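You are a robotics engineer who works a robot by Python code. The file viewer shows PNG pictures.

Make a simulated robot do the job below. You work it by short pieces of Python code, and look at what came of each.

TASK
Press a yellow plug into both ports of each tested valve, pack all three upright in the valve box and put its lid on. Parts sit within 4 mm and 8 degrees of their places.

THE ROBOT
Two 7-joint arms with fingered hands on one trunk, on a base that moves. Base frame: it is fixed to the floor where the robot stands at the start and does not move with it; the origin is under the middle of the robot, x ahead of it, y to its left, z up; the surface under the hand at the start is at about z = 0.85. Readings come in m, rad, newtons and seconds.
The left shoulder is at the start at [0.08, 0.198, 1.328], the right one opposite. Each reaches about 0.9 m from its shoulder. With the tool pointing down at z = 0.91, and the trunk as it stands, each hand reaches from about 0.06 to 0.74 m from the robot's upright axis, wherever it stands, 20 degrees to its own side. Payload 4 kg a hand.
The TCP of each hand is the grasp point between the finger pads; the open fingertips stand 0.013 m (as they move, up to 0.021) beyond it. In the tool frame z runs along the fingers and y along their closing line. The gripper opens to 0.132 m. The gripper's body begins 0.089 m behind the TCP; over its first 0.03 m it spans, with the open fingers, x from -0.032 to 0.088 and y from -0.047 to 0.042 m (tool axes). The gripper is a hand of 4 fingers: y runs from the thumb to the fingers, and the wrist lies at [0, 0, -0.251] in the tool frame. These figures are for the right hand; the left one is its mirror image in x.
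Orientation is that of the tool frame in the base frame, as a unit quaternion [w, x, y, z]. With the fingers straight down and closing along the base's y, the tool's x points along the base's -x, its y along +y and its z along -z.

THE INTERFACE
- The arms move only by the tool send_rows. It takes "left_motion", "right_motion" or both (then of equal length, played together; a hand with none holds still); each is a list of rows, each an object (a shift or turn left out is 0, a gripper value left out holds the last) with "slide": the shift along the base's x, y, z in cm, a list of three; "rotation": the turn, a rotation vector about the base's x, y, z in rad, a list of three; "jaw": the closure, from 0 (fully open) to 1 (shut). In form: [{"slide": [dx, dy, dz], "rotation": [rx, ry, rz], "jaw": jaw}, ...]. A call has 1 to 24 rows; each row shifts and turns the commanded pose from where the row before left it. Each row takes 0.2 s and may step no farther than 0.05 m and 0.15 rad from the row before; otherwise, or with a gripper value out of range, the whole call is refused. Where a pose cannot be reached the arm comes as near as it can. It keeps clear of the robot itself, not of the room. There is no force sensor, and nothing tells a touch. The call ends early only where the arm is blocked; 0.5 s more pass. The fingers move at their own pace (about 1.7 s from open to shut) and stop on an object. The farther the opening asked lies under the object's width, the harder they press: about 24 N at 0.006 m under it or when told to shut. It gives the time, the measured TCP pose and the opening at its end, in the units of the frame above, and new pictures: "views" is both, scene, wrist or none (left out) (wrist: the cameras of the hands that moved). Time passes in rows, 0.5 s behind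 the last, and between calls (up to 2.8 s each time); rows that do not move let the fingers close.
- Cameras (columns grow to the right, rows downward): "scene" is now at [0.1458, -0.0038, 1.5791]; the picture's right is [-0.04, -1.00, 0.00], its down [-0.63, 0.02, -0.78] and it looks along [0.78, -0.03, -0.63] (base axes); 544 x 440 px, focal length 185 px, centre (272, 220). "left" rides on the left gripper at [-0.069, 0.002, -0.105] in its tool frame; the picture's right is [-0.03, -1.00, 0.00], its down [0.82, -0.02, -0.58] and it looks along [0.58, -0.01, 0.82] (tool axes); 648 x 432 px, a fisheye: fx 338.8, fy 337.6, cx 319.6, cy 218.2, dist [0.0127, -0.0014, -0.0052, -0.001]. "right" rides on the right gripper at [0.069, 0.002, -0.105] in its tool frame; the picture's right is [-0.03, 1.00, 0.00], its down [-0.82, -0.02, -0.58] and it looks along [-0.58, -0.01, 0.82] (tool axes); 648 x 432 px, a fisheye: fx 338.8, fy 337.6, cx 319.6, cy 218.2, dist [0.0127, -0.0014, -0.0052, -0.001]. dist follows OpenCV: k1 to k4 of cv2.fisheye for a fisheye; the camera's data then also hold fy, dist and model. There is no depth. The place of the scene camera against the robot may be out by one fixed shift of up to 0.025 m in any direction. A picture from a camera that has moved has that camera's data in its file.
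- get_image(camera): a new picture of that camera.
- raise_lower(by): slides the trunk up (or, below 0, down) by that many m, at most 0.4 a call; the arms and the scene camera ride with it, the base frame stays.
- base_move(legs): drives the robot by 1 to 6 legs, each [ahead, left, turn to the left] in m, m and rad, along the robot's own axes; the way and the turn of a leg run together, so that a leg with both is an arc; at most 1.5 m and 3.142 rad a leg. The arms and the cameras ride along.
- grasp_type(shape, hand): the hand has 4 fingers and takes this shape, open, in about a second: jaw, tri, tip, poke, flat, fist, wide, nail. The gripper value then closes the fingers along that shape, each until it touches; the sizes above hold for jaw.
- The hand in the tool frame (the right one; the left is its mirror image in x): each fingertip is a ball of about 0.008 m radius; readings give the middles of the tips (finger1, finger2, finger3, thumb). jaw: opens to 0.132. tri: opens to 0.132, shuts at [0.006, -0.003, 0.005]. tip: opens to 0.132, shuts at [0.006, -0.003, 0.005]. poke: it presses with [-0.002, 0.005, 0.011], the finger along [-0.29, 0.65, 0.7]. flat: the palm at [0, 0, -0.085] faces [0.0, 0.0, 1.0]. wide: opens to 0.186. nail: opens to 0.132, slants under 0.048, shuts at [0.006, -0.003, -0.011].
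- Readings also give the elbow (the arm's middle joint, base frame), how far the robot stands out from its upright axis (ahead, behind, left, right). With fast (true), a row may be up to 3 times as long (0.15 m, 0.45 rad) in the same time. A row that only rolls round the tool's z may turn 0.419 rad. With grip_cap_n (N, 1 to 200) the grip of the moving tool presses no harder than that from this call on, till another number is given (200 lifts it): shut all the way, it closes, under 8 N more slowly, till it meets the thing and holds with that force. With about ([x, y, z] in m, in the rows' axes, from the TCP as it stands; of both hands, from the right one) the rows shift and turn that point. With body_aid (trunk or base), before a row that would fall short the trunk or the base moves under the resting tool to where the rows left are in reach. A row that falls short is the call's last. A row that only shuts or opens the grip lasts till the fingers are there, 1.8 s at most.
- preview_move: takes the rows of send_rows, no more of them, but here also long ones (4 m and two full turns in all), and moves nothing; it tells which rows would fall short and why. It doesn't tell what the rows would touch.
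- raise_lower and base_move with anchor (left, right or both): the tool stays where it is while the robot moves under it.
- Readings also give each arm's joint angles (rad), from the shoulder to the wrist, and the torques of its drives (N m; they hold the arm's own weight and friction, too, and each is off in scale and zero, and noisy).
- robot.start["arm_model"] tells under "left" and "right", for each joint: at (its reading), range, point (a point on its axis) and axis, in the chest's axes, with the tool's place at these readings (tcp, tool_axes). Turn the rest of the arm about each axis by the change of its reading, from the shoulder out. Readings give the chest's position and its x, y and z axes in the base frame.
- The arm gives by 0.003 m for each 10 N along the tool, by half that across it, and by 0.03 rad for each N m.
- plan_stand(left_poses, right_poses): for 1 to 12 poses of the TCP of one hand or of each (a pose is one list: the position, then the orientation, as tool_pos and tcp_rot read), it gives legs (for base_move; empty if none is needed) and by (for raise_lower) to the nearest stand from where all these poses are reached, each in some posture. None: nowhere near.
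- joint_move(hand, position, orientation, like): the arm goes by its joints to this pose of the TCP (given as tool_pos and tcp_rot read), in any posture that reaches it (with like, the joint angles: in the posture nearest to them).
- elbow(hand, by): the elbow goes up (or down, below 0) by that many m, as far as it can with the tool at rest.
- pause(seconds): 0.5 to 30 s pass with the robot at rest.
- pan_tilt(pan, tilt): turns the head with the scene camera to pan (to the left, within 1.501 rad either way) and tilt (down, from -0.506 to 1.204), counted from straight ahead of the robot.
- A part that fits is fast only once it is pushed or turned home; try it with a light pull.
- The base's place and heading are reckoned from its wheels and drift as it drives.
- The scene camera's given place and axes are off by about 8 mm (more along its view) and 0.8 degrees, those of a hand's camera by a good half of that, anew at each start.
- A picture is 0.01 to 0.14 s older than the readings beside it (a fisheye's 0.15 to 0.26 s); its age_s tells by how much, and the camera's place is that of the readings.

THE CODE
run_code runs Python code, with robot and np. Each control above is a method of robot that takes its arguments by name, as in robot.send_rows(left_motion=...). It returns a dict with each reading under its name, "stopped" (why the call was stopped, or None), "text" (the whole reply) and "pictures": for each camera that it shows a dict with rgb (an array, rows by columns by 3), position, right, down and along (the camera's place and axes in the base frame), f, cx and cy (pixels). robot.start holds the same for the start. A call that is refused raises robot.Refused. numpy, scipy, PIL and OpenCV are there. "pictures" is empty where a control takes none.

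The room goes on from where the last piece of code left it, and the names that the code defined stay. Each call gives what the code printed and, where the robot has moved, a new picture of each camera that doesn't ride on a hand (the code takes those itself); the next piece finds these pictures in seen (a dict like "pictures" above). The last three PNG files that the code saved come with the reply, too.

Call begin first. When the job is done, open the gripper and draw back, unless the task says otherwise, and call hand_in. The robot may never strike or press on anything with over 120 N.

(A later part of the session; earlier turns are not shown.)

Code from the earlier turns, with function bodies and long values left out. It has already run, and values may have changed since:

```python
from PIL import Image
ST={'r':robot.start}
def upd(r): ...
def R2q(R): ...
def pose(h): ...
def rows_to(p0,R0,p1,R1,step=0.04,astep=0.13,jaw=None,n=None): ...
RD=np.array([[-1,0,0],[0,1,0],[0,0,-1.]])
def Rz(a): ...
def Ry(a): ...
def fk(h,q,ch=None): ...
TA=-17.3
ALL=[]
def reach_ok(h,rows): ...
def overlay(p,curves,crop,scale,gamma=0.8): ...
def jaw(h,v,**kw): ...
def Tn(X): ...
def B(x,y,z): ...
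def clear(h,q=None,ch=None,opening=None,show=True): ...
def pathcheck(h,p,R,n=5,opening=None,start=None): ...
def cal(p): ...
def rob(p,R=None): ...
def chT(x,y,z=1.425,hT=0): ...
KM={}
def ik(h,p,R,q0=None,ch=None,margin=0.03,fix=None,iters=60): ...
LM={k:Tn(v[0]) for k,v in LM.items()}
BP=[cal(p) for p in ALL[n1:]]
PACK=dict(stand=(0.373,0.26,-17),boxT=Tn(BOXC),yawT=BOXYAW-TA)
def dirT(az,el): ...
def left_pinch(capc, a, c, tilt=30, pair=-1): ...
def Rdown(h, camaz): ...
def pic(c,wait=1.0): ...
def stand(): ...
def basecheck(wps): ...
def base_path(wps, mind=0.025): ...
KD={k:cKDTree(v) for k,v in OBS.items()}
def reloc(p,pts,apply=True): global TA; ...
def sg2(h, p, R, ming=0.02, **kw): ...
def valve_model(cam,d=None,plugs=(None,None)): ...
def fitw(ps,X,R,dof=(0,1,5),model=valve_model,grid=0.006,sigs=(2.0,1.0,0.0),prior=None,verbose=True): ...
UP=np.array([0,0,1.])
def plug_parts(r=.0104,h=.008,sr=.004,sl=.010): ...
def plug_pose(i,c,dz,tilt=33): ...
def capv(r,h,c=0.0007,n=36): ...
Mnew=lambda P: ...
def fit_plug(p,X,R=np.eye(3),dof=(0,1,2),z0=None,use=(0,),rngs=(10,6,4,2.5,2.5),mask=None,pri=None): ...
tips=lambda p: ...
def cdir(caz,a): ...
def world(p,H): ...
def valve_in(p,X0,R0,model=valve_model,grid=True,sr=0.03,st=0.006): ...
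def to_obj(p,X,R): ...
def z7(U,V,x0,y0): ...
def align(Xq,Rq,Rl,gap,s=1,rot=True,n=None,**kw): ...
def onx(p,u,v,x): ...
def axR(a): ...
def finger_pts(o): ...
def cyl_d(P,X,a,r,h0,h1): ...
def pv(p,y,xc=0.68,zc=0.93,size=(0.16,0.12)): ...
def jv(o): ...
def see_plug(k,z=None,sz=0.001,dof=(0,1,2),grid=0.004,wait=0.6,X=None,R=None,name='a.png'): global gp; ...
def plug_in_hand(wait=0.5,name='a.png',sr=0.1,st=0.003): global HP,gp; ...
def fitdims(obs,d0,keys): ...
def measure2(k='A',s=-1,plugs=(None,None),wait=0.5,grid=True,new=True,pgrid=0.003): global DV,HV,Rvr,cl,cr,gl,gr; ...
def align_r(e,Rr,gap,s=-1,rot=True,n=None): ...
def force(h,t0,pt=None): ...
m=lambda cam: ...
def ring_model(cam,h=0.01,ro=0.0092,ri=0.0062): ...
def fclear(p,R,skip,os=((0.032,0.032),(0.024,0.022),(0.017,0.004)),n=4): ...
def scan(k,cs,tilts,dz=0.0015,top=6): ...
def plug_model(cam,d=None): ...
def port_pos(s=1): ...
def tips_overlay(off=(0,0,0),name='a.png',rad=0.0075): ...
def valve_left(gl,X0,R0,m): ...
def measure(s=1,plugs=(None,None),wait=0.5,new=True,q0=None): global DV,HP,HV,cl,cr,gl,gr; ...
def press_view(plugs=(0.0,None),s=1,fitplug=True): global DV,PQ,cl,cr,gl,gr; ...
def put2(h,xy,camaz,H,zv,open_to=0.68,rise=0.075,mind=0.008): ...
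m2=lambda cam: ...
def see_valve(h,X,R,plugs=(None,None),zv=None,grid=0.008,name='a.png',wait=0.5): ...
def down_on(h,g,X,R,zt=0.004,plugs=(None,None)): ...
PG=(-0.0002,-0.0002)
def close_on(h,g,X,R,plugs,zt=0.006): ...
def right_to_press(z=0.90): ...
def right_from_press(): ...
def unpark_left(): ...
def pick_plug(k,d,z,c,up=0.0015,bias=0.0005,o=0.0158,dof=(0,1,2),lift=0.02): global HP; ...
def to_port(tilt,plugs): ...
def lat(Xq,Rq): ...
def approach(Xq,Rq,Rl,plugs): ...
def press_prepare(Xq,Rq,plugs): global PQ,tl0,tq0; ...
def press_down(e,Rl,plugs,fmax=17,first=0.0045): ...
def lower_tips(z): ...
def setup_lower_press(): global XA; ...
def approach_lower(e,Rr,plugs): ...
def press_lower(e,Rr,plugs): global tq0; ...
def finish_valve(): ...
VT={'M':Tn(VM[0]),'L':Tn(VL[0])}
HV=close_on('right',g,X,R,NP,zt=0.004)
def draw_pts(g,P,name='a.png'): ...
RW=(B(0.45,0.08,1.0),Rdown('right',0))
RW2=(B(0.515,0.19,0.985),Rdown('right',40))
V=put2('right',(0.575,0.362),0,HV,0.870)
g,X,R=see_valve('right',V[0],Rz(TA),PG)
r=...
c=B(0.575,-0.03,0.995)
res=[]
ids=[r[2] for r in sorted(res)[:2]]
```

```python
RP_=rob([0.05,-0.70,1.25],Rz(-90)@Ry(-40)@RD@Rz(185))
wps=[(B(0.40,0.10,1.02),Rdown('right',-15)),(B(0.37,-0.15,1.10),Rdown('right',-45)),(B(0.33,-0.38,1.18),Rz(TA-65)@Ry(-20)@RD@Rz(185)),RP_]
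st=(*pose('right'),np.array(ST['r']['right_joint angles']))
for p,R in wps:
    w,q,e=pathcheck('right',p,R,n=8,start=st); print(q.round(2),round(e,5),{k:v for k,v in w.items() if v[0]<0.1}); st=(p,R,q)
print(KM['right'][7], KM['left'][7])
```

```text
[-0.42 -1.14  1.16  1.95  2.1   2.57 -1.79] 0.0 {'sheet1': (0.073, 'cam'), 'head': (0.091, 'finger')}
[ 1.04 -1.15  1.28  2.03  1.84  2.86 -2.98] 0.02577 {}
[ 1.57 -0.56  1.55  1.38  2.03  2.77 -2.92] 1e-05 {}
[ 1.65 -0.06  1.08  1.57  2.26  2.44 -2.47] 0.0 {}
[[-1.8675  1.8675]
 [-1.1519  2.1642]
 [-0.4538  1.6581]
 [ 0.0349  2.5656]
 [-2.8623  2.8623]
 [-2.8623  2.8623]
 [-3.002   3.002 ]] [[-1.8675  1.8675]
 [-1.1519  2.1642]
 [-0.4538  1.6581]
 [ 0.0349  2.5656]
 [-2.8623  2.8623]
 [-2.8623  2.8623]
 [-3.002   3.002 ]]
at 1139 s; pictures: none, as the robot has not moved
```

```python
def chk(h,wps,st=None,opening=None,lim=0.08):
    st=st or (*pose(h),np.array(ST['r'][h+'_joint angles']))
    for p,R in wps:
        w,q,e=pathcheck(h,p,R,n=8,start=st,opening=opening); print(Tn(p).round(3),q.round(2),round(e,5),{k:v for k,v in w.items() if v[0]<lim}); st=(p,R,q)
    return st
wps=[(B(0.43,0.08,1.0),Rdown('right',10)),(B(0.41,-0.15,1.02),Rdown('right',0)),(B(0.38,-0.36,1.08),Rz(TA-35)@Ry(-20)@RD@Rz(175)),RP_]
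chk('right',wps);
```

```text
[0.43 0.08 1.  ] [-0.25 -1.13  1.21  1.81  2.21  2.42 -2.28] 0.0 {'sheet1': (0.069, 'cam')}
[ 0.41 -0.15  1.02] [ 0.78 -1.15  1.32  1.72  2.23  2.31 -3.  ] 0.02755 {}
[ 0.38 -0.36  1.08] [ 1.49 -0.86  1.66  1.18  2.65  2.07 -3.  ] 0.01064 {}
[ 0.294 -0.496  1.25 ] [ 1.65 -0.42  1.64  1.15  2.5   2.06 -2.24] 0.0 {}
at 1139 s; pictures: none, as the robot has not moved
```

```python
wps=[(B(0.43,0.08,1.0),Rdown('right',-30)),(B(0.42,-0.15,1.02),Rdown('right',-75)),(B(0.38,-0.36,1.08),Rz(TA-70)@Ry(-20)@RD@Rz(200)),RP_]
chk('right',wps);
```

```text
[0.43 0.08 1.  ] [-0.25 -1.03  1.09  1.89  2.13  2.54 -1.66] 0.0 {'sheet1': (0.068, 'cam')}
[ 0.42 -0.15  1.02] [ 0.87 -1.03  1.31  1.69  2.09  2.58 -2.03] 1e-05 {}
[ 0.38 -0.36  1.08] [ 1.37 -0.61  1.23  1.56  2.29  2.31 -2.07] 0.0 {}
[ 0.294 -0.496  1.25 ] [ 1.65 -0.24  1.37  1.36  2.39  2.25 -2.34] 0.0 {}
at 1139 s; pictures: none, as the robot has not moved
```

```python
for p,R in wps:
    r=sg2('right',p,R,step=0.04,astep=0.13,mind=0.03)
    if r is None: break
print(ST['r']['right_joint angles'], ST['r']['chest position'])
print([ (k,v) for k,v in ST['r'].items() if 'stand' in k or 'extent' in k or 'out' in k])
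# stored left-arm postures used at the pack stand
for p in BP: print(p['id'],p['cam'],Tn(p['tp']).round(3),(Rz(-TA)@p['tR'][:,2]).round(2),(Rz(-TA)@-p['tR'][:,0]).round(2),p['r']['left_joint angles'],p['r']['chest position'][2])
```

```text
right at [ 0.4384 -0.0439  1.0014] err mm [-0.9824  0.9045  1.4   ] ang 0.34 open 0.0436 t 1140.2
right {}
right hand would fall short: row 4, 5, 6, 7, 8, 9, 10, 11, 12 (row 4: the arm would meet the robot's body; short by 0.01 m and 0.035 rad; no clear posture reaches the last pose from here; it does with the base 0.1 m ahead and 0.0 to the left; it does with the tool turned by [0.0, -0.262, 0.0] rad about the base axes; with body_aid the robot looks for a place from which the rows are in reach)
NOT MOVED
[-0.257, -1.04, 1.086, 1.902, 2.124, 2.536, -1.656] [0.1954, 0.1431, 1.4254]
[("right joints allow a turn about the tool's z of", [4.887, -1.396]), ('stands out', [0.603, 0.275, 0.275, 0.3])]
45 left [0.933 0.11  1.101] [ 0.5  -0.29 -0.82] [ 0.71 -0.41  0.57] [-0.344, -0.175, 0.873, 1.511, 2.435, 1.955, -2.112] 1.4242
46 left [0.955 0.052 1.029] [ 0.4  -0.29 -0.87] [ 0.9  -0.03  0.43] [-0.384, 0.079, 0.635, 1.283, 2.555, 1.782, -1.536] 1.4242
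47 left [0.973 0.061 1.021] [ 0.28 -0.2  -0.94] [0.96 0.02 0.28] [-0.347, 0.25, 0.613, 1.079, 2.499, 1.937, -1.559] 1.4246
48 left [0.968 0.041 0.969] [ 0.3  -0.21 -0.93] [0.95 0.02 0.3 ] [-0.382, 0.274, 0.487, 1.047, 2.595, 1.712, -1.414] 1.4246
49 left [0.933 0.062 0.98 ] [ 0.31 -0.21 -0.93] [ 0.04  0.98 -0.21] [-0.4, 0.147, 0.478, 1.293, 2.51, 1.864, 0.106] 1.4246
50 left [0.923 0.08  0.98 ] [ 0.28 -0.19 -0.94] [-0.92  0.24 -0.33] [-0.38, 0.141, 0.417, 1.4, 2.47, 1.963, 1.339] 1.425
at 1140 s; pictures: scene
```

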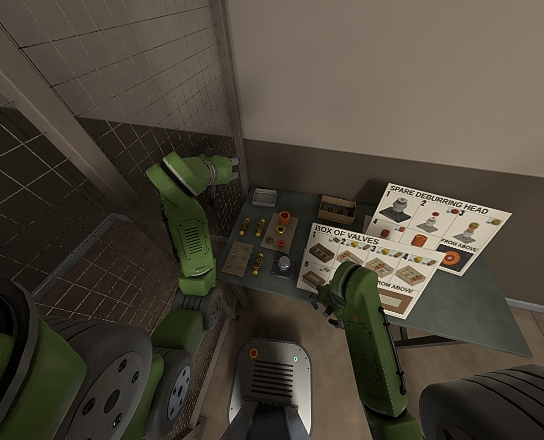

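```python
def prev(h,wps,n=8):
    p0,R0=pose(h); rows=[]
    for p,R in wps: rows+=rows_to(p0,R0,p,R,n=n); p0,R0=p,R
    return reach_ok(h,rows)
c1=[(B(0.47,-0.12,1.15),Rz(TA-20)@Ry(-35)@RD@Rz(215)),(B(0.42,-0.36,1.22),Rz(TA-55)@Ry(-40)@RD@Rz(200)),RP_]
chk('right',c1); print(prev('right',c1))
```

```text
[ 0.47 -0.12  1.15] [ 0.87 -1.06  0.94  2.45  2.6   2.17 -1.99] 0.0 {}
[ 0.42 -0.36  1.22] [ 1.39 -0.66  1.37  1.79  2.49  2.29 -2.23] 0.0 {}
[ 0.294 -0.496  1.25 ] [ 1.66 -0.26  1.4   1.33  2.41  2.22 -2.33] 0.0 {}
right hand would fall short: row 4, 5, 6, 7, 8, 9, 10, 11, 12, 13, 14, 15, 16, 17, 18, 19, 20, 21, 22, 23, 24 (row 4: the arm would meet the robot's body; short by 0.021 m and 0.07 rad; another posture of the arm reaches the last pose; with body_aid the robot looks for a place from which the rows are in reach)
False
at 1140 s; pictures: scene
```

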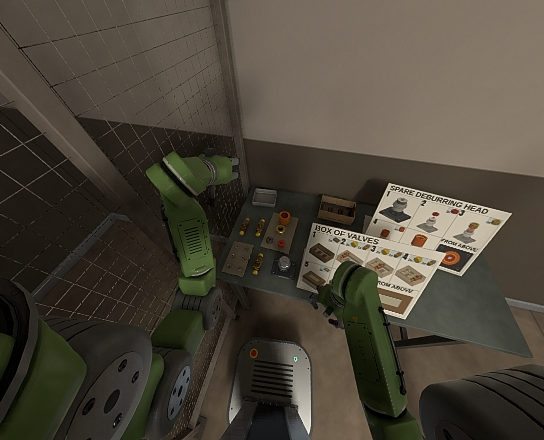

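```python
c1=[(B(0.52,0.06,1.20),Rz(TA-5)@Ry(-30)@RD@Rz(205)),(B(0.60,-0.15,1.28),Rz(TA-25)@Ry(-45)@RD@Rz(200)),(B(0.48,-0.40,1.28),Rz(TA-55)@Ry(-45)@RD@Rz(195)),RP_]
chk('right',c1); print(prev('right',c1,6))
```

```text
[0.52 0.06 1.2 ] [-0.27 -1.14  1.47  2.11  1.84  2.56 -1.82] 0.0 {}
[ 0.6  -0.15  1.28] [ 0.55 -0.75  1.52  1.87  2.23  2.36 -2.08] 0.0 {}
[ 0.48 -0.4   1.28] [ 1.26 -0.42  1.47  1.52  2.44  2.24 -2.2 ] 0.0 {}
[ 0.294 -0.496  1.25 ] [ 1.66 -0.28  1.44  1.3   2.43  2.19 -2.31] 0.0 {}
right hand would fall short: row 9, 10, 11, 12, 13, 14, 15, 16, 17, 18, 19, 20, 21, 22, 23, 24 (row 9: the arm would meet the robot's body; short by 0.025 m and 0.035 rad; another posture of the arm reaches the last pose; with body_aid the robot looks for a place from which the rows are in reach)
False
at 1140 s; pictures: scene
```

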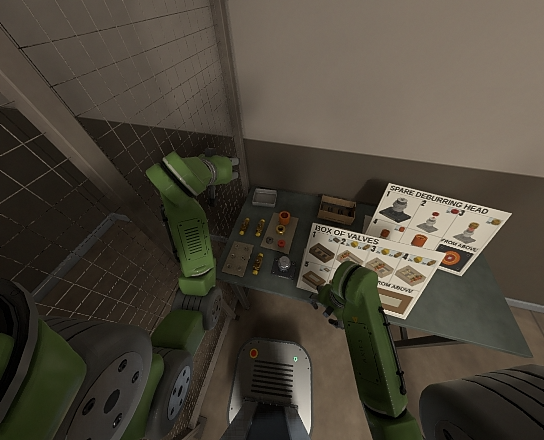

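```python
print('parked before',BP[0]['r']['right_joint angles'], BP[0]['r'].get('right_elbow'))
r=sg2('right',*c1[0],step=0.04,mind=0.03)
r=sg2('right',B(0.60,0.0,1.28),Rz(TA-10)@Ry(-45)@RD@Rz(200),step=0.04,mind=0.03)
print(ST['r']['right_joint angles'],[ (k,v) for k,v in ST['r'].items() if 'elbow' in k])
print(prev('right',c1[1:],8))
```

```text
parked before [1.663, -0.286, 1.422, 1.335, 2.414, 2.215, -2.325] [0.3145, -0.1706, 1.2245]
right at [ 0.5199 -0.0897  1.1969] err mm [ 0.126   0.2396 -3.1   ] ang 0.59 open 0.0436 t 1142.5
right {}
right at [ 0.58   -0.1706  1.2825] err mm [ 0.9582 -0.1164  2.5   ] ang 0.48 open 0.0436 t 1143.8
right {}
[0.002, -0.836, 1.506, 2.005, 1.958, 2.456, -2.025] [('left_elbow', [0.4261, 0.3101, 1.1584]), ('right_elbow', [0.2488, -0.0647, 1.2042])]
True
at 1144 s; pictures: scene
```

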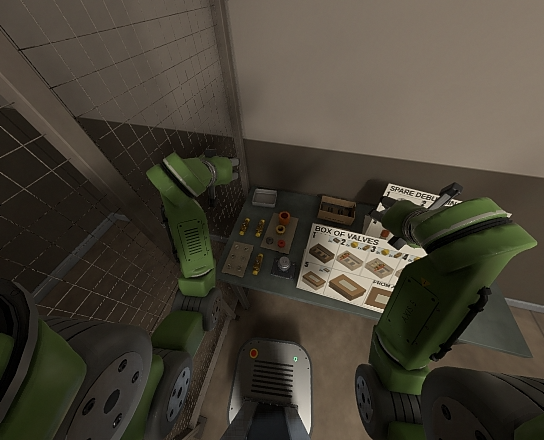

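```python
for p,R in c1[1:]:
    r=sg2('right',p,R,step=0.04,astep=0.13,mind=0.03)
    if r is None: break
print(ST['r']['right_joint angles'], ST['r']['stands out'])
# left-arm postures and stands on the earlier trip
last=None
for p in ALL[38:62]:
    r=p['r']; print(p['id'],p['cam'],p['group'],np.round(r['robot x, y, heading'],3),Tn(np.array(r['left_tool_pos'])).round(3),r['left_joint angles'],r['chest position'][2])
```

```text
right at [ 0.5366 -0.3134  1.2801] err mm [0.8699 0.6945 0.1   ] ang 0.19 open 0.0436 t 1146.2
right {}
right at [ 0.3518 -0.5193  1.2799] err mm [ 3.1448 -0.5033 -0.1   ] ang 0.25 open 0.0436 t 1148.3
right {}
right at [ 0.1388 -0.5589  1.25  ] err mm [-3.5305 -1.6699  0.    ] ang 0.12 open 0.0436 t 1150.1
right {}
[1.669, -0.141, 1.229, 1.461, 2.332, 2.353, -2.417] [0.603, 0.275, 0.275, 0.733]
38 scene 1 [ 0.188  0.111 -0.298] [0.646 0.354 1.249] [0.012, -0.511, 1.253, 1.885, 2.29, 2.33, -2.44] 1.4248
39 scene 1 [ 0.188  0.111 -0.298] [0.646 0.354 1.249] [0.012, -0.511, 1.253, 1.885, 2.29, 2.33, -2.44] 1.4248
40 right 1 [ 0.188  0.111 -0.298] [0.644 0.355 1.248] [0.012, -0.51, 1.271, 1.873, 2.279, 2.346, -2.45] 1.4206
41 scene 2 [ 0.358  0.146 -0.582] [0.802 0.284 1.231] [-0.063, -0.634, 1.325, 1.888, 2.187, 2.403, -2.45] 1.4246
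42 left 2 [ 0.358  0.146 -0.582] [0.802 0.284 1.231] [-0.063, -0.634, 1.325, 1.888, 2.187, 2.403, -2.45] 1.4246
43 scene 3 [ 0.438  0.13  -0.6  ] [0.878 0.279 1.229] [-0.063, -0.634, 1.325, 1.888, 2.187, 2.403, -2.45] 1.425
44 left 3 [ 0.438  0.13  -0.6  ] [0.878 0.279 1.229] [-0.063, -0.634, 1.325, 1.888, 2.187, 2.403, -2.45] 1.425
45 left 3 [ 0.438  0.13  -0.6  ] [0.933 0.11  1.101] [-0.344, -0.175, 0.873, 1.511, 2.435, 1.955, -2.112] 1.4242
46 left 3 [ 0.438  0.13  -0.6  ] [0.955 0.052 1.029] [-0.384, 0.079, 0.635, 1.283, 2.555, 1.782, -1.536] 1.4242
47 left 3 [ 0.438  0.13  -0.6  ] [0.973 0.061 1.021] [-0.347, 0.25, 0.613, 1.079, 2.499, 1.937, -1.559] 1.4246
48 left 3 [ 0.438  0.13  -0.6  ] [0.968 0.041 0.969] [-0.382, 0.274, 0.487, 1.047, 2.595, 1.712, -1.414] 1.4246
49 left 3 [ 0.438  0.13  -0.6  ] [0.933 0.062 0.98 ] [-0.4, 0.147, 0.478, 1.293, 2.51, 1.864, 0.106] 1.4246
50 left 3 [ 0.438  0.13  -0.6  ] [0.923 0.08  0.98 ] [-0.38, 0.141, 0.417, 1.4, 2.47, 1.963, 1.339] 1.425
51 left 3 [ 0.438  0.13  -0.6  ] [0.954 0.292 0.986] [0.049, -0.049, 0.682, 1.356, 2.316, 2.283, -0.045] 1.4253
52 left 3 [ 0.438  0.13  -0.6  ] [0.982 0.296 0.947] [0.066, 0.173, 0.661, 0.935, 2.349, 2.218, -1.049] 1.4253
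53 left 3 [ 0.438  0.13  -0.6  ] [0.982 0.296 0.947] [0.066, 0.173, 0.661, 0.935, 2.349, 2.218, -1.049] 1.4253
54 left 3 [ 0.438  0.13  -0.6  ] [0.983 0.294 0.874] [0.066, 0.25, 0.452, 0.885, 2.517, 1.93, -0.876] 1.4253
55 left 3 [ 0.438  0.13  -0.6  ] [0.982 0.293 0.874] [0.065, 0.25, 0.454, 0.887, 2.517, 1.93, -0.876] 1.4247
56 left 3 [ 0.438  0.13  -0.6  ] [0.982 0.291 0.928] [0.061, 0.188, 0.602, 0.942, 2.398, 2.147, -0.99] 1.4247
57 left 4 [ 0.181  0.164 -0.164] [0.554 0.416 1.031] [-0.115, -0.412, 1.3, 1.096, 2.054, 2.632, -1.716] 1.4251
58 scene 4 [ 0.181  0.164 -0.164] [0.554 0.416 1.031] [-0.115, -0.412, 1.3, 1.096, 2.054, 2.632, -1.716] 1.4251
59 left 5 [ 0.402  0.125 -0.596] [0.922 0.251 1.031] [-0.03, -0.243, 1.047, 1.225, 2.351, 2.196, -1.765] 1.4259
60 left 5 [ 0.402  0.125 -0.596] [0.95  0.245 0.962] [-0.016, 0.337, 0.342, 1.196, 2.231, 2.388, 1.183] 1.4247
61 left 5 [ 0.402  0.125 -0.596] [0.951 0.246 0.9  ] [-0.01, 0.374, 0.192, 1.145, 2.424, 2.11, 1.358] 1.4247
at 1150 s; pictures: scene
```

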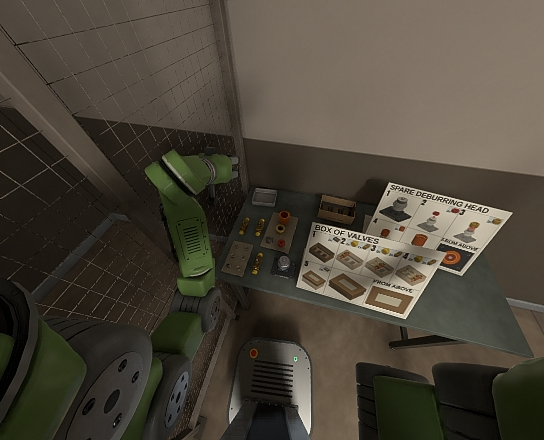

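```python
def pack_pose(X,yaw,pair,lean=25,h=0.024):
    return left_pinch(np.array(X)+[0,0,h],UP,dirT(yaw-90,0),-lean,pair)
def slot(k,z=0.871):
    c=PACK['boxT']; return B(*(c[:2]+Rz(PACK['yawT'])[:2,:2]@[0,0.054*k]),z)
seeds=[np.array([-0.38,0.25,0.45,1.1,2.5,1.8,-2.9]),np.array([-0.3,0.0,0.8,1.3,2.4,2.0,-2.7]),np.array([-0.38,0.25,0.45,1.1,2.5,1.8,2.9])]
for cz in (1.425,1.38,1.33):
    ch=chT(0.373,0.26,cz,-17)
    for k,pair in ((-1,-1),(0,1),(1,1)):
        for lean in (15,25,32):
            p,R=pack_pose(slot(k),PACK['yawT'],pair,lean)
            best=min((ik('left',p,R,s,ch,margin=0.04) for s in seeds),key=lambda t:t[1]); q,e=best
            c=clear('left',q,ch,0.03,show=False); print(cz,k,lean,q.round(2),round(e*1000,1),{a:b for a,b in c.items() if b[0]<0.06})
```

```text
1.425 -1 15 [-0.39  0.78  0.02  0.67  2.82  1.56 -2.96] 21.0 {}
1.425 -1 25 [-0.38  0.72 -0.11  0.97  2.82  1.59 -2.96] 46.2 {}
1.425 -1 32 [-0.38  0.83 -0.41  1.19  2.82  1.59 -2.96] 66.4 {}
1.425 0 15 [-0.36  0.75  0.09  0.62  2.82  1.56 -2.96] 20.3 {}
1.425 0 25 [-0.35  0.84 -0.41  1.18  2.82  1.63 -2.96] 42.5 {}
1.425 0 32 [-0.34  0.54  0.03  1.12  2.82  1.68 -2.96] 61.0 {}
1.425 1 15 [-0.22  0.63 -0.01  1.02  2.8   1.87  2.96] 21.2 {}
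1.425 1 25 [-0.2   0.54  0.06  1.09  2.82  1.89  2.96] 34.3 {}
1.425 1 32 [-0.19  0.67 -0.32  1.43  2.82  1.96  2.96] 56.4 {}
1.38 -1 15 [-0.38  0.72  0.33  0.44  2.82  1.59 -2.96] 16.8 {}
1.38 -1 25 [-0.37  0.89 -0.41  1.2   2.82  1.69 -2.96] 36.8 {'sheet1': (0.055, 'mid')}
1.38 -1 32 [-0.37  0.58  0.03  1.13  2.82  1.73 -2.96] 55.8 {}
1.38 0 15 [-0.36  0.59  0.63  0.24  2.82  1.56 -2.96] 20.3 {}
1.38 0 25 [-0.27  0.64  0.06  1.05  2.82  1.95  2.96] 34.2 {}
1.38 0 32 [-0.26  0.74 -0.24  1.31  2.82  2.    2.96] 50.9 {}
1.38 1 15 [-0.23  0.87 -0.41  1.27  2.74  1.97  2.96] 7.7 {'wall': (0.056, 'wrist')}
1.38 1 25 [-0.18  0.69 -0.26  1.39  2.82  2.01  2.96] 20.6 {}
1.38 1 32 [-0.17  0.66 -0.26  1.46  2.82  2.07  2.93] 40.9 {}
1.33 -1 15 [-0.38  0.65  0.73  0.11  2.82  1.59 -2.96] 16.8 {}
1.33 -1 25 [-0.28  0.83 -0.23  1.22  2.82  2.02  2.96] 31.3 {}
1.33 -1 32 [-0.35  0.83 -0.41  1.42  2.82  1.82 -2.96] 47.2 {}
1.33 0 15 [-0.36  0.54  0.9   0.07  2.82  1.6  -2.96] 21.3 {}
1.33 0 25 [-0.25  0.8  -0.25  1.32  2.82  2.08  2.96] 18.9 {}
1.33 0 32 [-0.24  0.76 -0.24  1.41  2.82  2.11  2.96] 34.6 {}
1.33 1 15 [-0.23  0.5   0.42  0.89  2.67  2.08  2.95] 0.0 {'wall': (0.058, 'wrist')}
1.33 1 25 [-0.16  0.71 -0.21  1.39  2.82  2.11  2.91] 0.7 {'wall': (0.056, 'wrist')}
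1.33 1 32 [-0.15  0.79 -0.41  1.55  2.82  2.14  2.9 ] 23.1 {}
at 1150 s; pictures: none, as the robot has not moved
```

```python
import time
rng=np.random.default_rng(0); lim=KM['left'][7]
def sols(p,R,ch,n=14,mg=0.05,opening=0.03):
    out=[]
    for i in range(n):
        s=np.array([-0.3,rng.uniform(-0.3,1.6),rng.uniform(-0.4,1.6),rng.uniform(0.1,2.0),rng.choice([-1,1])*rng.uniform(0.5,2.8),rng.choice([-1,1])*rng.uniform(1.2,2.8),rng.uniform(-2.9,2.9)])
        q,e=ik('left',p,R,s,ch,margin=mg,iters=30)
        if e<3e-4:
            c=clear('left',q,ch,opening,show=False); k=min(c,key=lambda k:c[k][0]); out.append((c[k][0],k,c[k][1],q))
    return sorted(out,key=lambda t:-t[0])
def ppose(X,yaw,side,pair,lean,h=0.024):
    # side=-1: camera on -Y', side=+1: camera on +Y'; lean>0: hand leans toward +Y'
    return left_pinch(np.array(X)+[0,0,h],UP,dirT(yaw+90*side,0),lean*side,pair)
t0=time.time()
for cz in (1.40,1.33):
    ch=chT(0.373,0.26,cz,-17)
    for k in (-1,1):
        for side in (-1,1):
            pair=(-1 if k==-1 else 1)*(-side)
            for lean in (10,25):
                S=sols(*ppose(slot(k),PACK['yawT'],side,pair,lean),ch)
                print(cz,'slot',k,'side',side,'pair',pair,'lean',lean,len(S),[(s[0],s[1],s[2],s[3].round(2)) for s in S[:2]])
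print(time.time()-t0)
```

```text
1.4 slot -1 side -1 pair -1 lean 10 1 [(0.064, 'wall', 'wrist', array([-0.38,  0.99, -0.05,  0.43,  0.59, -1.52,  1.02]))]
1.4 slot -1 side -1 pair -1 lean 25 3 [(0.06, 'wall', 'wrist', array([-0.29,  0.8 , -0.11,  0.82,  0.84, -1.54,  0.91])), (0.06, 'wall', 'wrist', array([-0.29,  0.9 , -0.31,  0.92,  0.84, -1.54,  0.91]))]
1.4 slot -1 side 1 pair 1 lean 10 2 [(0.064, 'wall', 'wrist', array([-0.38,  1.11, -0.3 ,  0.58,  0.6 , -1.53, -2.11])), (0.064, 'wall', 'wrist', array([-0.38,  1.01,  0.09,  0.19,  0.55, -1.4 , -2.18]))]
1.4 slot -1 side 1 pair 1 lean 25 2 [(0.06, 'wall', 'wrist', array([-0.29,  0.8 , -0.13,  0.83,  0.84, -1.55, -2.23])), (0.06, 'wall', 'wrist', array([-0.29,  0.95, -0.4 ,  0.95,  0.84, -1.54, -2.24]))]
1.4 slot 1 side -1 pair 1 lean 10 5 [(0.06, 'wall', 'wrist', array([-0.27,  0.82, -0.25,  1.07,  0.76, -1.89,  1.12])), (0.06, 'wall', 'wrist', array([-0.27,  0.83, -0.27,  1.08,  0.76, -1.89,  1.12]))]
1.4 slot 1 side -1 pair 1 lean 25 4 [(0.056, 'wall', 'wrist', array([-0.16,  0.37,  0.58,  0.6 ,  0.91, -1.67,  0.86])), (0.056, 'wall', 'wrist', array([-0.16,  0.36,  0.92,  0.08,  0.84, -1.45,  0.7 ]))]
1.4 slot 1 side 1 pair -1 lean 10 7 [(0.06, 'wall', 'wrist', array([-0.27,  0.82, -0.24,  1.06,  0.76, -1.89, -2.02])), (0.06, 'wall', 'wrist', array([-0.27,  0.87, -0.34,  1.11,  2.69,  1.89, -0.09]))]
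1.4 slot 1 side 1 pair -1 lean 25 3 [(0.056, 'wall', 'wrist', array([-0.16,  0.6 , -0.03,  1.1 ,  0.97, -1.81, -2.17])), (0.056, 'wall', 'wrist', array([-0.16,  0.63, -0.09,  1.14,  0.97, -1.82, -2.16]))]
1.33 slot -1 side -1 pair -1 lean 10 5 [(0.055, 'sheet1', 'mid', array([-0.38,  0.77,  0.35,  0.48,  0.71, -1.82,  1.19])), (0.051, 'sheet1', 'mid', array([-0.38,  0.86,  0.07,  0.75,  0.76, -1.92,  1.24]))]
1.33 slot -1 side -1 pair -1 lean 25 2 [(0.06, 'wall', 'wrist', array([-0.29,  0.52,  0.62,  0.47,  0.88, -1.66,  1.  ])), (0.06, 'wall', 'wrist', array([-0.29,  0.52,  0.8 ,  0.18,  0.84, -1.54,  0.91]))]
1.33 slot -1 side 1 pair 1 lean 10 12 [(0.064, 'wall', 'wrist', array([-0.38,  0.77,  0.54,  0.19,  0.66, -1.68, -2.03])), (0.064, 'wall', 'wrist', array([-0.38,  0.79,  0.58,  0.09,  0.63, -1.63, -2.06]))]
1.33 slot -1 side 1 pair 1 lean 25 5 [(0.06, 'wall', 'wrist', array([-0.29,  0.84, -0.24,  1.15,  0.96, -1.85, -2.01])), (0.06, 'wall', 'wrist', array([-0.29,  0.52,  0.81,  0.17,  0.84, -1.53, -2.24]))]
1.33 slot 1 side -1 pair 1 lean 10 5 [(0.06, 'wall', 'wrist', array([-0.27,  0.52,  0.51,  0.74,  0.85, -2.07,  1.23])), (0.06, 'wall', 'wrist', array([-0.27,  0.63,  0.2 ,  1.  ,  0.91, -2.16,  1.3 ]))]
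1.33 slot 1 side -1 pair 1 lean 25 7 [(0.056, 'wall', 'wrist', array([-0.16,  0.75, -0.29,  1.43,  1.12, -2.1 ,  1.21])), (0.056, 'wall', 'wrist', array([-0.16,  0.73, -0.26,  1.41,  1.12, -2.1 ,  1.21]))]
1.33 slot 1 side 1 pair -1 lean 10 8 [(0.06, 'wall', 'wrist', array([-0.27,  0.55,  0.4 ,  0.84,  2.57,  2.11, -0.19])), (0.06, 'wall', 'wrist', array([-0.27,  0.81, -0.18,  1.23,  0.94, -2.21, -1.81]))]
1.33 slot 1 side 1 pair -1 lean 25 5 [(0.056, 'wall', 'wrist', array([-0.16,  0.56,  0.1 ,  1.22,  1.11, -2.08, -1.95])), (0.056, 'wall', 'wrist', array([-0.16,  0.65, -0.09,  1.33,  1.12, -2.1 , -1.93]))]
2.504390001296997
at 1150 s; pictures: none, as the robot has not moved
```

```python
print([ (p['id'],p['r']['left_joint angles']) for p in ALL if p['r']['left_joint angles'][5]<0][:5])
def sols2(p,R,ch,n=10,mg=0.08,opening=0.03,j1=-0.2,br=-1):
    out=[]
    for i in range(n):
        s=np.array([j1,rng.uniform(-0.3,1.4),rng.uniform(-0.4,1.4),rng.uniform(0.1,2.0),0.9 if br<0 else 2.4,1.9*br,rng.uniform(-2.5,2.5)])
        q,e=ik('left',p,R,s,ch,margin=mg,iters=40)
        if e<3e-4 and np.sign(q[5])==br:
            c=clear('left',q,ch,opening,show=False); k=min(c,key=lambda k:c[k][0]); out.append((c[k][0],k,c[k][1],q.round(2)))
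    return sorted(out,key=lambda t:-t[0])
for cz in (1.42,1.36):
    ch=chT(0.373,0.26,cz,-17); print('chest',cz)
    for nm,X,yaw,pair,leans in (('right',slot(-1),-3.4,-1,(-20,-10,0,10,20)),('mid',slot(0),-3.4,1,(10,20,25)),('left',slot(1),-3.4,1,(-5,5,15)),('L',B(*VT['L']),0,1,(-5,0,5,10)),('M',B(*VT['M']),0,1,(15,20,25)),('R',B(*VT['R']),0,-1,(-20,-10,0,10,20))):
        for lean in leans:
            S=sols2(*ppose(X,yaw,-1,pair,lean),ch,j1=-0.2 if nm in('right','mid','left') else 0.2); print(nm,lean,len(S),S[:1])
```

```text
[]
chest 1.42
right -20 0 []
right -10 0 []
right 0 0 []
right 10 0 []
right 20 9 [(0.061, 'wall', 'wrist', array([-0.32,  0.84,  0.  ,  0.54,  0.73, -1.43,  0.88]))]
mid 10 10 [(0.063, 'wall', 'wrist', array([-0.35,  0.9 ,  0.21,  0.16,  0.55, -1.4 ,  0.93]))]
mid 20 7 [(0.06, 'wall', 'wrist', array([-0.29,  0.65,  0.53,  0.13,  0.71, -1.36,  0.79]))]
mid 25 8 [(0.059, 'wall', 'wrist', array([-0.25,  0.77, -0.16,  0.93,  0.87, -1.59,  0.91]))]
left -5 7 [(0.064, 'wall', 'wrist', array([-0.37,  1.1 , -0.14,  0.29,  0.38, -1.55,  1.09]))]
left 5 8 [(0.061, 'wall', 'wrist', array([-0.31,  0.66,  0.44,  0.28,  0.55, -1.6 ,  1.  ]))]
left 15 7 [(0.058, 'wall', 'wrist', array([-0.24,  0.63,  0.08,  0.87,  0.78, -1.76,  1.  ]))]
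L -5 10 [(0.077, 'fence', 'palm', array([ 0.4 , -0.78,  0.92,  1.55,  0.62, -2.09,  0.59]))]
L 0 10 [(0.055, 'fence', 'wrist', array([ 0.49, -1.07,  1.47,  1.12,  0.58, -1.83,  0.38]))]
L 5 10 [(0.033, 'fence', 'wrist', array([ 0.58, -0.47,  0.44,  1.86,  0.97, -2.36,  0.63]))]
L 10 8 [(0.011, 'fence', 'wrist', array([ 0.66, -0.95,  1.33,  1.19,  0.83, -2.01,  0.31]))]
M 15 10 [(0.042, 'ring', 'finger', array([ 0.44, -0.37,  0.28,  1.94,  1.17, -2.39,  0.84]))]
M 20 10 [(0.043, 'ring', 'finger', array([ 0.52, -0.86,  1.18,  1.28,  1.04, -2.07,  0.5 ]))]
M 25 9 [(0.024, 'fence', 'wrist', array([ 0.59, -1.02,  1.57,  0.87,  1.03, -1.9 ,  0.28]))]
R -20 9 [(-0.056, 'fence', 'mid', array([-0.79, -1.07,  0.8 ,  1.88,  0.79, -2.46,  2.01]))]
R -10 8 [(-0.069, 'fence', 'mid', array([-0.6 , -1.06,  0.57,  2.11,  0.65, -2.18,  1.65]))]
R 0 9 [(-0.018, 'fence', 'mid', array([-0.25, -1.06,  0.38,  2.26,  0.62, -1.92,  1.17]))]
R 10 8 [(0.072, 'head', 'cam', array([ 0.32, -1.07,  0.32,  2.28,  0.77, -1.87,  0.56]))]
R 20 8 [(0.06, 'fence', 'wrist', array([ 0.87, -0.78, -0.08,  2.44,  1.07, -2.19,  0.23]))]
chest 1.36
right -20 0 []
right -10 0 []
right 0 0 []
right 10 10 [(0.064, 'wall', 'wrist', array([-0.38,  0.82,  0.41,  0.19,  0.62, -1.58,  1.06]))]
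right 20 8 [(0.061, 'wall', 'wrist', array([-0.32,  0.83, -0.12,  0.94,  0.84, -1.76,  1.1 ]))]
mid 10 10 [(0.063, 'wall', 'wrist', array([-0.35,  0.72,  0.3 ,  0.58,  0.72, -1.82,  1.16]))]
mid 20 10 [(0.06, 'wall', 'wrist', array([-0.29,  0.53,  0.81,  0.11,  0.76, -1.53,  0.91]))]
mid 25 9 [(0.059, 'wall', 'wrist', array([-0.25,  0.45,  0.74,  0.35,  0.87, -1.61,  0.92]))]
left -5 8 [(0.064, 'wall', 'wrist', array([-0.37,  0.77,  0.38,  0.36,  0.54, -1.9 ,  1.22]))]
left 5 9 [(0.061, 'wall', 'wrist', array([-0.31,  0.68,  0.17,  0.86,  0.76, -2.05,  1.24]))]
left 15 9 [(0.058, 'wall', 'wrist', array([-0.24,  0.5 ,  0.38,  0.84,  0.87, -1.96,  1.14]))]
L -5 9 [(0.077, 'fence', 'palm', array([ 0.4 , -0.39,  0.33,  2.1 ,  1.12, -2.78,  1.07]))]
L 0 9 [(0.055, 'fence', 'wrist', array([ 0.49, -1.07,  1.43,  1.36,  0.74, -2.14,  0.55]))]
L 5 10 [(0.033, 'fence', 'wrist', array([ 0.58, -1.  ,  1.36,  1.39,  0.88, -2.23,  0.53]))]
L 10 9 [(0.011, 'fence', 'wrist', array([ 0.66, -1.  ,  1.41,  1.33,  0.98, -2.26,  0.48]))]
M 15 10 [(0.042, 'ring', 'finger', array([ 0.44, -0.94,  1.3 ,  1.41,  1.08, -2.26,  0.73]))]
M 20 10 [(0.043, 'ring', 'finger', array([ 0.52, -0.53,  0.65,  1.84,  1.53, -2.71,  1.09]))]
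M 25 10 [(0.024, 'fence', 'wrist', array([ 0.59, -0.59,  0.76,  1.73,  1.59, -2.68,  1.01]))]
R -20 0 []
R -10 10 [(-0.065, 'fence', 'mid', array([-0.6 , -0.87,  0.29,  2.46,  1.04, -2.71,  2.02]))]
R 0 9 [(-0.018, 'fence', 'mid', array([-0.25, -1.03,  0.33,  2.48,  0.8 , -2.23,  1.35]))]
R 10 0 []
R 20 9 [(0.06, 'fence', 'wrist', array([ 0.87, -0.96,  0.21,  2.48,  1.27, -2.47,  0.47]))]
at 1150 s; pictures: none, as the robot has not moved
```

```python
def jpath(qs,ch=None,h='left',opening=0.03,n=12):
    for qa,qb in zip(qs[:-1],qs[1:]):
        qa,qb=np.array(qa),np.array(qb); w={}; P=[]
        for t in np.linspace(0,1,n+1):
            q=qa+(qb-qa)*t; P.append(fk(h,q,ch)[0])
            for k,v in clear(h,q,ch,opening,False).items():
                if k not in w or v[0]<w[k][0]: w[k]=v
        P=np.array(P); d=P[-1]-P[0]; L=np.linalg.norm(d); t=np.clip((P-P[0])@d/max(L*L,1e-9),0,1); dev=np.linalg.norm(P-P[0]-t[:,None]*d,axis=1).max()
        p,R=fk(h,qb,ch); print(Tn(p).round(3),'z',(Rz(-TA)@R[:,2]).round(2),'cam',(Rz(-TA)@-R[:,0]).round(2),'dev',dev.round(3),'sink',(min(P[0,2],P[-1,2])-P[:,2].min()).round(3),{k:v for k,v in w.items() if v[0]<0.15})
q0=ST['r']['left_joint angles']; print(q0)
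qA=[-0.35,0.1,0.8,1.35,2.5,2.0,0.8]; qB=[-0.35,0.1,0.8,1.25,2.6,0.8,0.8]; qC=[-0.35,0.1,0.8,1.25,0.55,-0.8,0.8]; qD=[-0.35,0.1,0.8,1.35,0.9,-1.7,0.8]
jpath([q0,qA,qB,qC,qD])
```

```text
[0.016, -0.106, 0.869, 1.976, 2.498, 2.089, 0.827]
[0.752 0.273 1.137] z [ 0.56 -0.14 -0.82] cam [-0.77  0.27 -0.58] dev 0.02 sink 0.0 {'sheet1': (0.084, 'finger'), 'fence': (0.077, 'wrist')}
[0.876 0.306 1.296] z [ 1.    0.01 -0.08] cam [-0.06  0.75 -0.66] dev 0.031 sink 0.0 {'sheet1': (0.084, 'finger'), 'fence': (0.127, 'upper')}
[0.855 0.202 1.296] z [ 0.91 -0.4  -0.08] cam [-0.2  -0.61  0.77] dev 0.161 sink 0.0 {'fence': (0.127, 'upper')}
[0.764 0.181 1.187] z [ 0.61 -0.5  -0.62] cam [-0.21 -0.85  0.48] dev 0.014 sink 0.0 {'sheet1': (0.072, 'finger'), 'fence': (0.127, 'upper')}
at 1150 s; pictures: none, as the robot has not moved
```

```python
qA=[-0.27,0.15,0.95,1.25,2.55,1.6,0.8]; qB=[-0.27,0.15,0.95,1.2,2.6,0.6,0.8]; qC=[-0.27,0.15,0.95,1.2,0.55,-0.6,0.8]; qD=[-0.22,0.1,0.95,1.3,0.7,-1.6,0.8]
jpath([q0,qA,qB,qC,qD])
def jmove(q,h='left'):
    p,R=fk(h,np.array(q)); r=upd(robot.joint_move(hand=h,position=[float(x) for x in p],orientation=[float(x) for x in R2q(R)],like=[float(x) for x in q]))
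    print(r[h+'_joint angles'],Tn(pose(h)[0]).round(3),r['t']); clear(h); return r
```

```text
[0.833 0.343 1.268] z [ 0.85  0.01 -0.53] cam [-0.49  0.38 -0.78] dev 0.016 sink 0.0 {'fence': (0.077, 'wrist')}
[0.872 0.357 1.448] z [0.97 0.07 0.24] cam [ 0.09  0.8  -0.59] dev 0.024 sink 0.0 {'fence': (0.127, 'upper')}
[0.86  0.262 1.448] z [ 0.92 -0.31  0.24] cam [-0.37 -0.49  0.79] dev 0.119 sink 0.0 {'fence': (0.127, 'upper')}
[0.815 0.294 1.262] z [ 0.81 -0.28 -0.51] cam [-0.04 -0.91  0.42] dev 0.021 sink 0.0 {'fence': (0.127, 'upper')}
at 1150 s; pictures: none, as the robot has not moved
```

```python
jaw('left',jv(0.04),grip_cap_n=200)
for q in (qA,qB,qC,qD):
    r=jmove(q)
    if r.get('stopped') or np.abs(np.array(r['left_joint angles'])-q)[:4].max()>0.35: print('CHECK'); break
```

```text
left jaw 0.696969696969697 open 0.0388 [[-0.018, 0.0279, 0.0056], [0.018, 0.0276, 0.0057], [0.0181, -0.0274, 0.0051], [-0.0184, -0.029, 0.0047]]
[-0.271, 0.152, 0.89, 1.302, 2.548, 1.597, 0.805] [0.833 0.342 1.267] 1153.4
left {}
[-0.276, 0.168, 0.922, 1.23, 2.592, 0.625, 0.787] [0.873 0.355 1.462] 1155.0
left {}
[-0.272, 0.124, 1.056, 1.126, 0.543, -0.606, 0.812] [0.861 0.261 1.465] 1158.6
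left {}
[-0.227, 0.059, 1.087, 1.199, 0.689, -1.592, 0.799] [0.816 0.291 1.266] 1160.3
left {}
at 1160 s; pictures: scene
```

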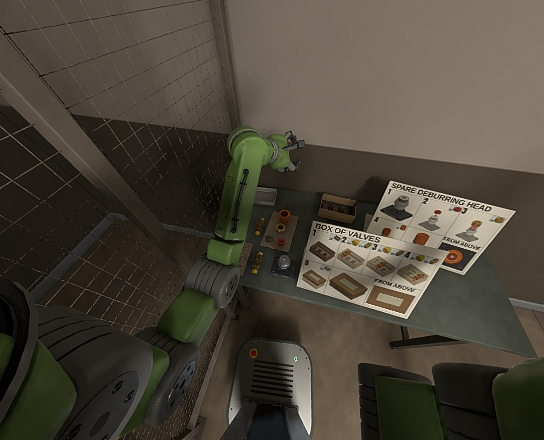

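```python
Rt=Rz(TA)@Ry(-35)@Rz(-TA)@ppose(np.zeros(3),0,-1,1,5)[1]
print(Rz(-TA)@Rt)
chk('left',[(B(0.64,0.40,1.24),Rt)])
r=sg2('left',B(0.64,0.40,1.24),Rt,step=0.03,mind=0.04); print(ST['r']['left_joint angles'])
W=[(0.13,0.21,8),(0.13,0.21,-5),(0.25,0.22,-5),(0.25,0.22,-17),(0.34,0.25,-17)]
basecheck(W)
```

```text
[[ 0.05    0.8192  0.5714]
 [ 0.9962  0.     -0.0872]
 [-0.0714  0.5736 -0.816 ]]
[0.64 0.4  1.24] [-0.06 -0.43  1.56  1.37  1.08 -2.43  0.9 ] 0.0 {}
left at [0.7325 0.2018 1.2402] err mm [-0.336  0.871  0.2  ] ang 0.27 open 0.0391 t 1162.8
left {}
[-0.051, -0.431, 1.539, 1.396, 1.093, -2.442, 0.913]
{('left', 'fence'): (0.065, 'upper')}
at 1163 s; pictures: scene
```

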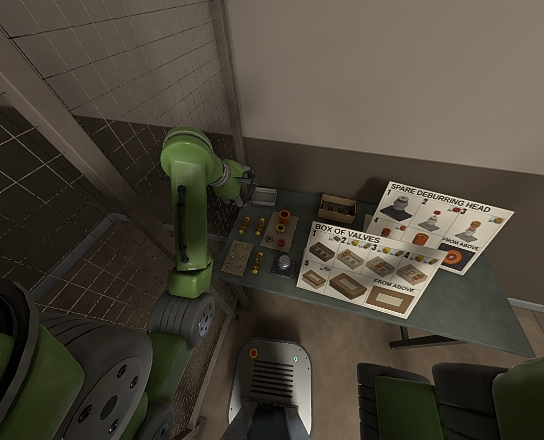

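```python
W=[(0.13,0.205,8.5),(0.13,0.205,-5),(0.25,0.22,-5),(0.25,0.22,-17),(0.33,0.245,-17)]
r=base_path(W); print(r['text'][:300])
```

```text
{}
stand [  0.327   0.25  -16.85 ] t 1167.4
t: 1167.4
left_tool_pos: [0.9111, -0.0335, 1.2363]
left_tcp_rot: [0.291, 0.876, 0.377, 0.08]
left_opening: 0.0391
left_shape: jaw
left_fingertips: [[-0.018, 0.0279, 0.0056], [0.018, 0.0276, 0.0057], [0.0182, -0.0277, 0.0062], [-0.0184, -0.029, 0.0047]]
left_joint angles: [-0.049, -0.429, 1.538, 1.39
at 1167 s; pictures: scene
```

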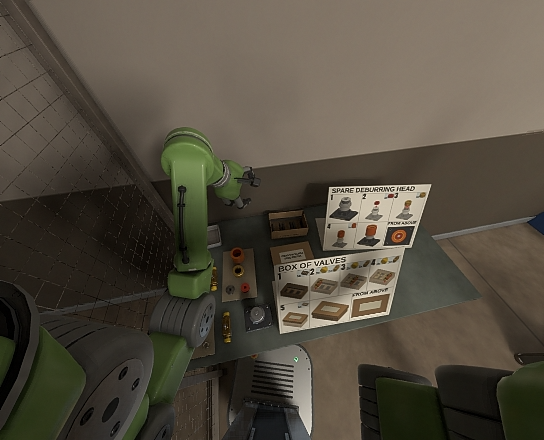

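```python
print(Tn(pose('left')[0]))
w1=ppose(B(0.80,0.36,1.08),0,-1,1,10); w2=ppose(B(0.70,0.38,1.0),0,-1,1,10)
chk('left',[w1,w2]); print(prev if False else '')
def prv(h,wps,n=8):
    p0,R0=pose(h); rows=[]
    for p,R in wps: rows+=rows_to(p0,R0,p,R,n=n); p0,R0=p,R
    return reach_ok(h,rows)
if prv('left',[w1,w2]):
    r=sg2('left',*w1,step=0.03,mind=0.035)
    if r is not None: r=sg2('left',*w2,step=0.03,mind=0.035)
    print(ST['r']['left_joint angles'])
    g=cal(pic('left',0.6)); draw_pts(g,[B(*v) for v in LM.values()])
```

```text
[0.8784 0.227  1.2363]
[0.8   0.343 1.112] [ 0.22 -0.73  1.66  1.2   1.5  -2.86  1.48] 0.0123 {'fence': (0.068, 'upper')}
[0.7   0.363 1.032] [ 0.27 -0.98  1.27  1.75  1.39 -2.76  1.31] 0.0 {}

left hand would fall short: row 6, 7, 8, 9, 10, 11, 12, 13, 14, 15, 16 (row 6: joint 3, 6 at its end (1 is at the shoulder); short by 0.011 m and 0.052 rad; no clear posture reaches the last pose from here; it does with the base 0.071 m ahead and 0.071 to the left; it does with the tool turned by [0.244, -0.07, 0.0] rad about the base axes; with body_aid the robot looks for a place from which the rows are in reach)
at 1167 s; pictures: scene
```

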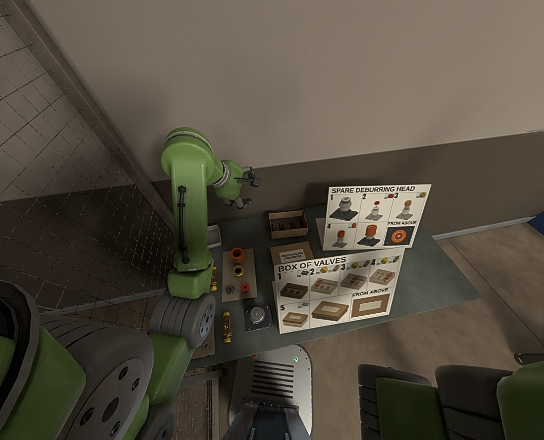

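```python
def fwd(R,deg): return Rz(TA)@Ry(-deg)@Rz(-TA)@R
R10=ppose(np.zeros(3),0,-1,1,10)[1]
w1=(B(0.84,0.35,1.05),fwd(R10,15)); w2=(B(0.72,0.37,1.0),R10)
chk('left',[w1,w2])
if prv('left',[w1,w2]):
    r=sg2('left',*w1,step=0.03,mind=0.035)
    if r is not None: r=sg2('left',*w2,step=0.03,mind=0.035)
    print(ST['r']['left_joint angles'])
    g=cal(pic('left',0.6)); draw_pts(g,[B(*v) for v in LM.values()])
```

```text
[0.84 0.35 1.05] [ 0.23 -0.65  1.28  1.47  1.   -2.29  0.94] 0.0 {'fence': (0.069, 'upper')}
[0.72 0.37 1.  ] [ 0.3  -0.98  1.34  1.56  1.14 -2.46  1.01] 0.0 {}
left hand would fall short: row 15 (row 15: the arm would meet the robot's body; short by 0.015 m and 0.035 rad; no clear posture reaches the last pose from here; it does with the base 0.071 m ahead and 0.071 to the left; it does with the tool turned by [0.244, -0.07, 0.0] rad about the base axes; with body_aid the robot looks for a place from which the rows are in reach)
at 1167 s; pictures: scene
```

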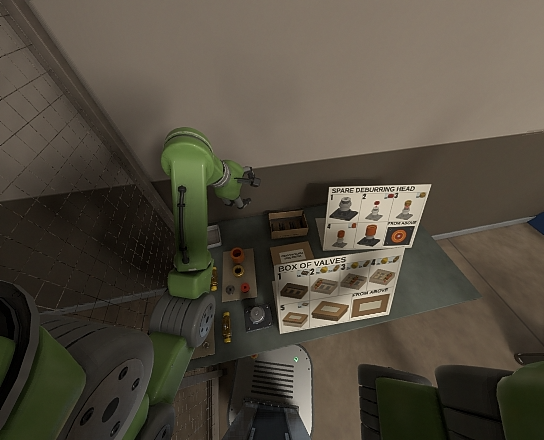

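```python
w2=(B(0.77,0.38,1.0),R10)
if prv('left',[w1,w2]):
    r=sg2('left',*w1,step=0.03,mind=0.035)
    if r is not None: r=sg2('left',*w2,step=0.03,mind=0.035)
    print(ST['r']['left_joint angles'],ST['r']['left_elbow'])
    g=cal(pic('left',0.6)); draw_pts(g,[B(*v) for v in LM.values()])
```

```text
left at [0.9039 0.0942 1.0557] err mm [-5.98   -1.1098  5.7   ] ang 0.33 open 0.0391 t 1169.9
left {}
STOPPED: stopped in row 4 (left hand): the arm was blocked (arm near the robot's body); the commanded pose is now the measured one
left at [0.8611 0.1348 1.007 ] err mm [ 9.5761 -9.4441  7.    ] ang 2.68 open 0.0391 t 1171.2
left {}
[0.323, -0.742, 1.325, 1.358, 1.122, -2.428, 0.965] [0.5749, 0.2618, 1.1774]
at 1172 s; pictures: scene, a.png
```

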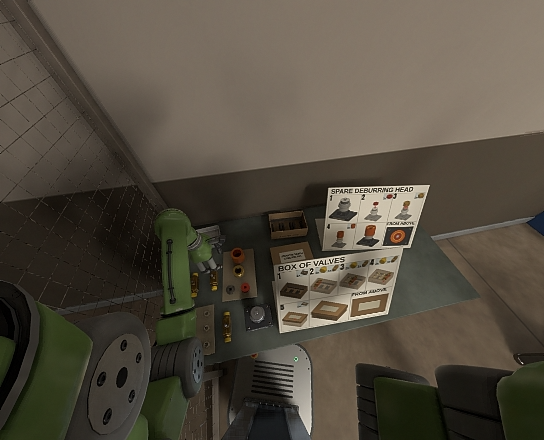

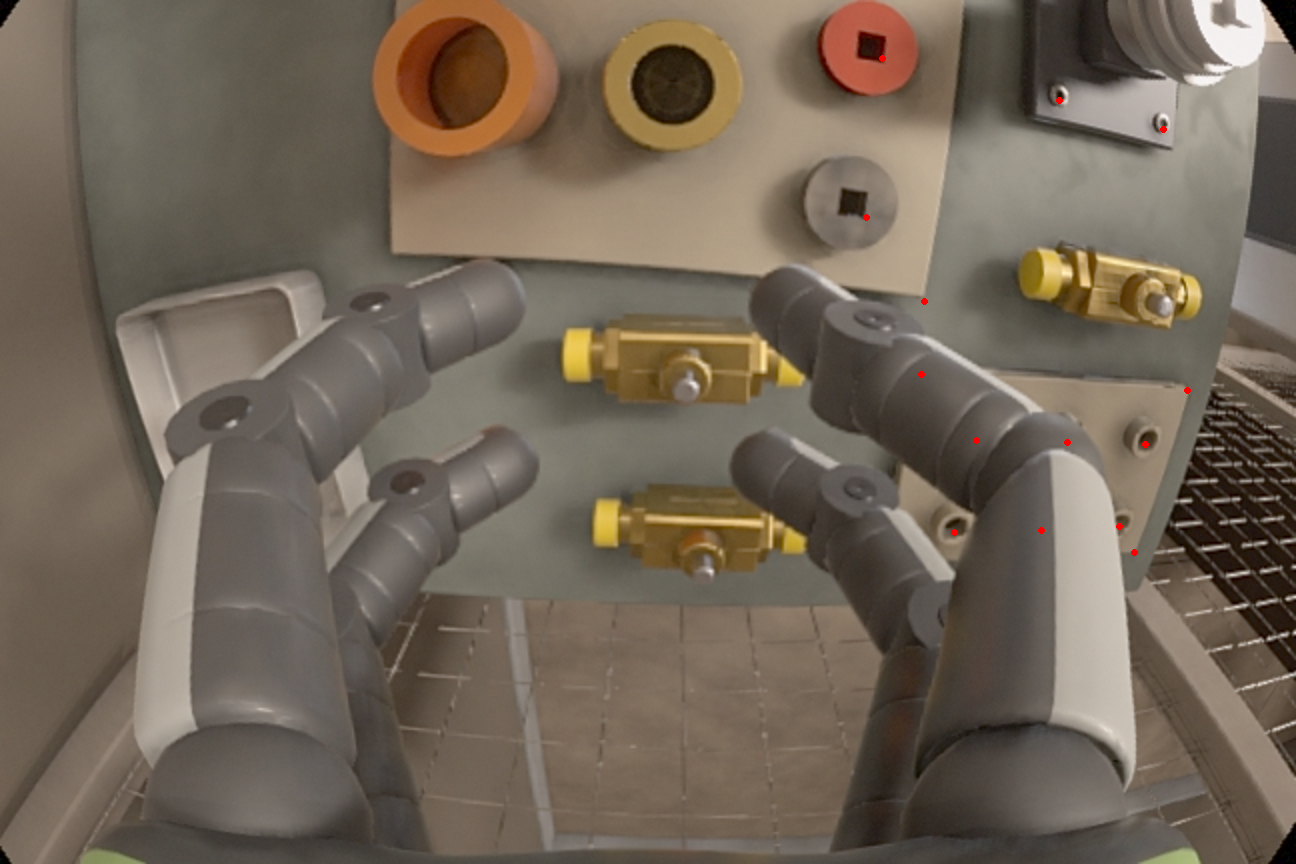

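```python
reloc(g,{'red':(871,47),'gray':(853,202),'boardFL':(921,294),'screwBL':(1059,94),'screwFL':(1162,123),'r0':(1143,437),'r5':(952,524),'pbFR':(1187,385)})
print(stand())
for k in 'MLR':
    m=lambda cam:valve_model(cam,None,PG)
    X,R=fitw([g],B(VT[k][0],VT[k][1],0.8665),Rz(TA),dof=(0,1,5),model=m,grid=0.006); print(k,Tn(X),np.degrees(np.arctan2(R[1,0],R[0,0]))-TA)
for sx in (0.327,0.373):
  for cz in (1.42,1.37):
    ch=chT(sx,0.25,cz,-17)
    for nm,X,pair,lean in (('L',B(*VT['L']),1,5),('M',B(*VT['M']),1,20),('Mup',B(*VT['M'])+[0,0,0.1],1,20),('R',B(*VT['R']),-1,20)):
        F=[]
        for j2 in np.arange(-0.8,0.3,0.1):
            q,e=ik('left',*ppose(X,0,-1,pair,lean),[0.4,j2,0.5,1.8,1.0,-2.3,0.8],ch,0.02,fix=j2,iters=40)
            if e<5e-4: F.append(q.round(2))
        print(sx,cz,nm,F[-1] if F else None)
```

```text
TA -16.97 shift at landmarks mm [ 2.406  -3.3763] res 0.003
(np.float64(0.3281748524058752), np.float64(0.2509793908256987), np.float64(-16.77274166609055))
score 0.374
M [0.7649 0.4139 0.8665] 0.8070157425298845
score 0.364
L [0.7532 0.4927 0.8665] -0.4908120255047024
score 0.431
R [0.576  0.3665 0.8665] 0.7283055918830854
0.327 1.42 L [ 0.57  0.1  -0.38  2.18  1.06 -2.49  0.74]
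0.327 1.42 M [ 0.52  0.1  -0.34  2.11  1.34 -2.49  0.88]
0.327 1.42 Mup [ 0.52 -0.6   1.11  1.46  1.53 -2.71  1.09]
0.327 1.42 R [ 0.74 -0.5  -0.33  2.51  1.16 -2.29  0.45]
0.327 1.37 L [ 0.57 -0.3   0.47  1.84  1.29 -2.75  0.96]
0.327 1.37 M [ 0.52 -0.2   0.31  1.88  1.63 -2.81  1.19]
0.327 1.37 Mup [ 0.52 -0.8   1.53  1.23  1.53 -2.71  1.09]
0.327 1.37 R [ 0.74 -0.7   0.08  2.46  1.4  -2.59  0.73]
0.373 1.42 L [ 0.61 -0.1  -0.24  2.24  1.06 -2.49  0.69]
0.373 1.42 M [ 0.55 -0.   -0.41  2.27  1.35 -2.5   0.85]
0.373 1.42 Mup [ 0.55 -0.8   1.16  1.59  1.51 -2.69  1.03]
0.373 1.42 R [ 0.96 -0.7  -0.21  2.5   1.1  -2.27  0.19]
0.373 1.37 L [ 0.61 -0.4   0.4   2.02  1.32 -2.79  0.96]
0.373 1.37 M [ 0.55 -0.4   0.43  1.95  1.61 -2.79  1.13]
0.373 1.37 Mup None
0.373 1.37 R None
at 1172 s; pictures: none, as the robot has not moved
```

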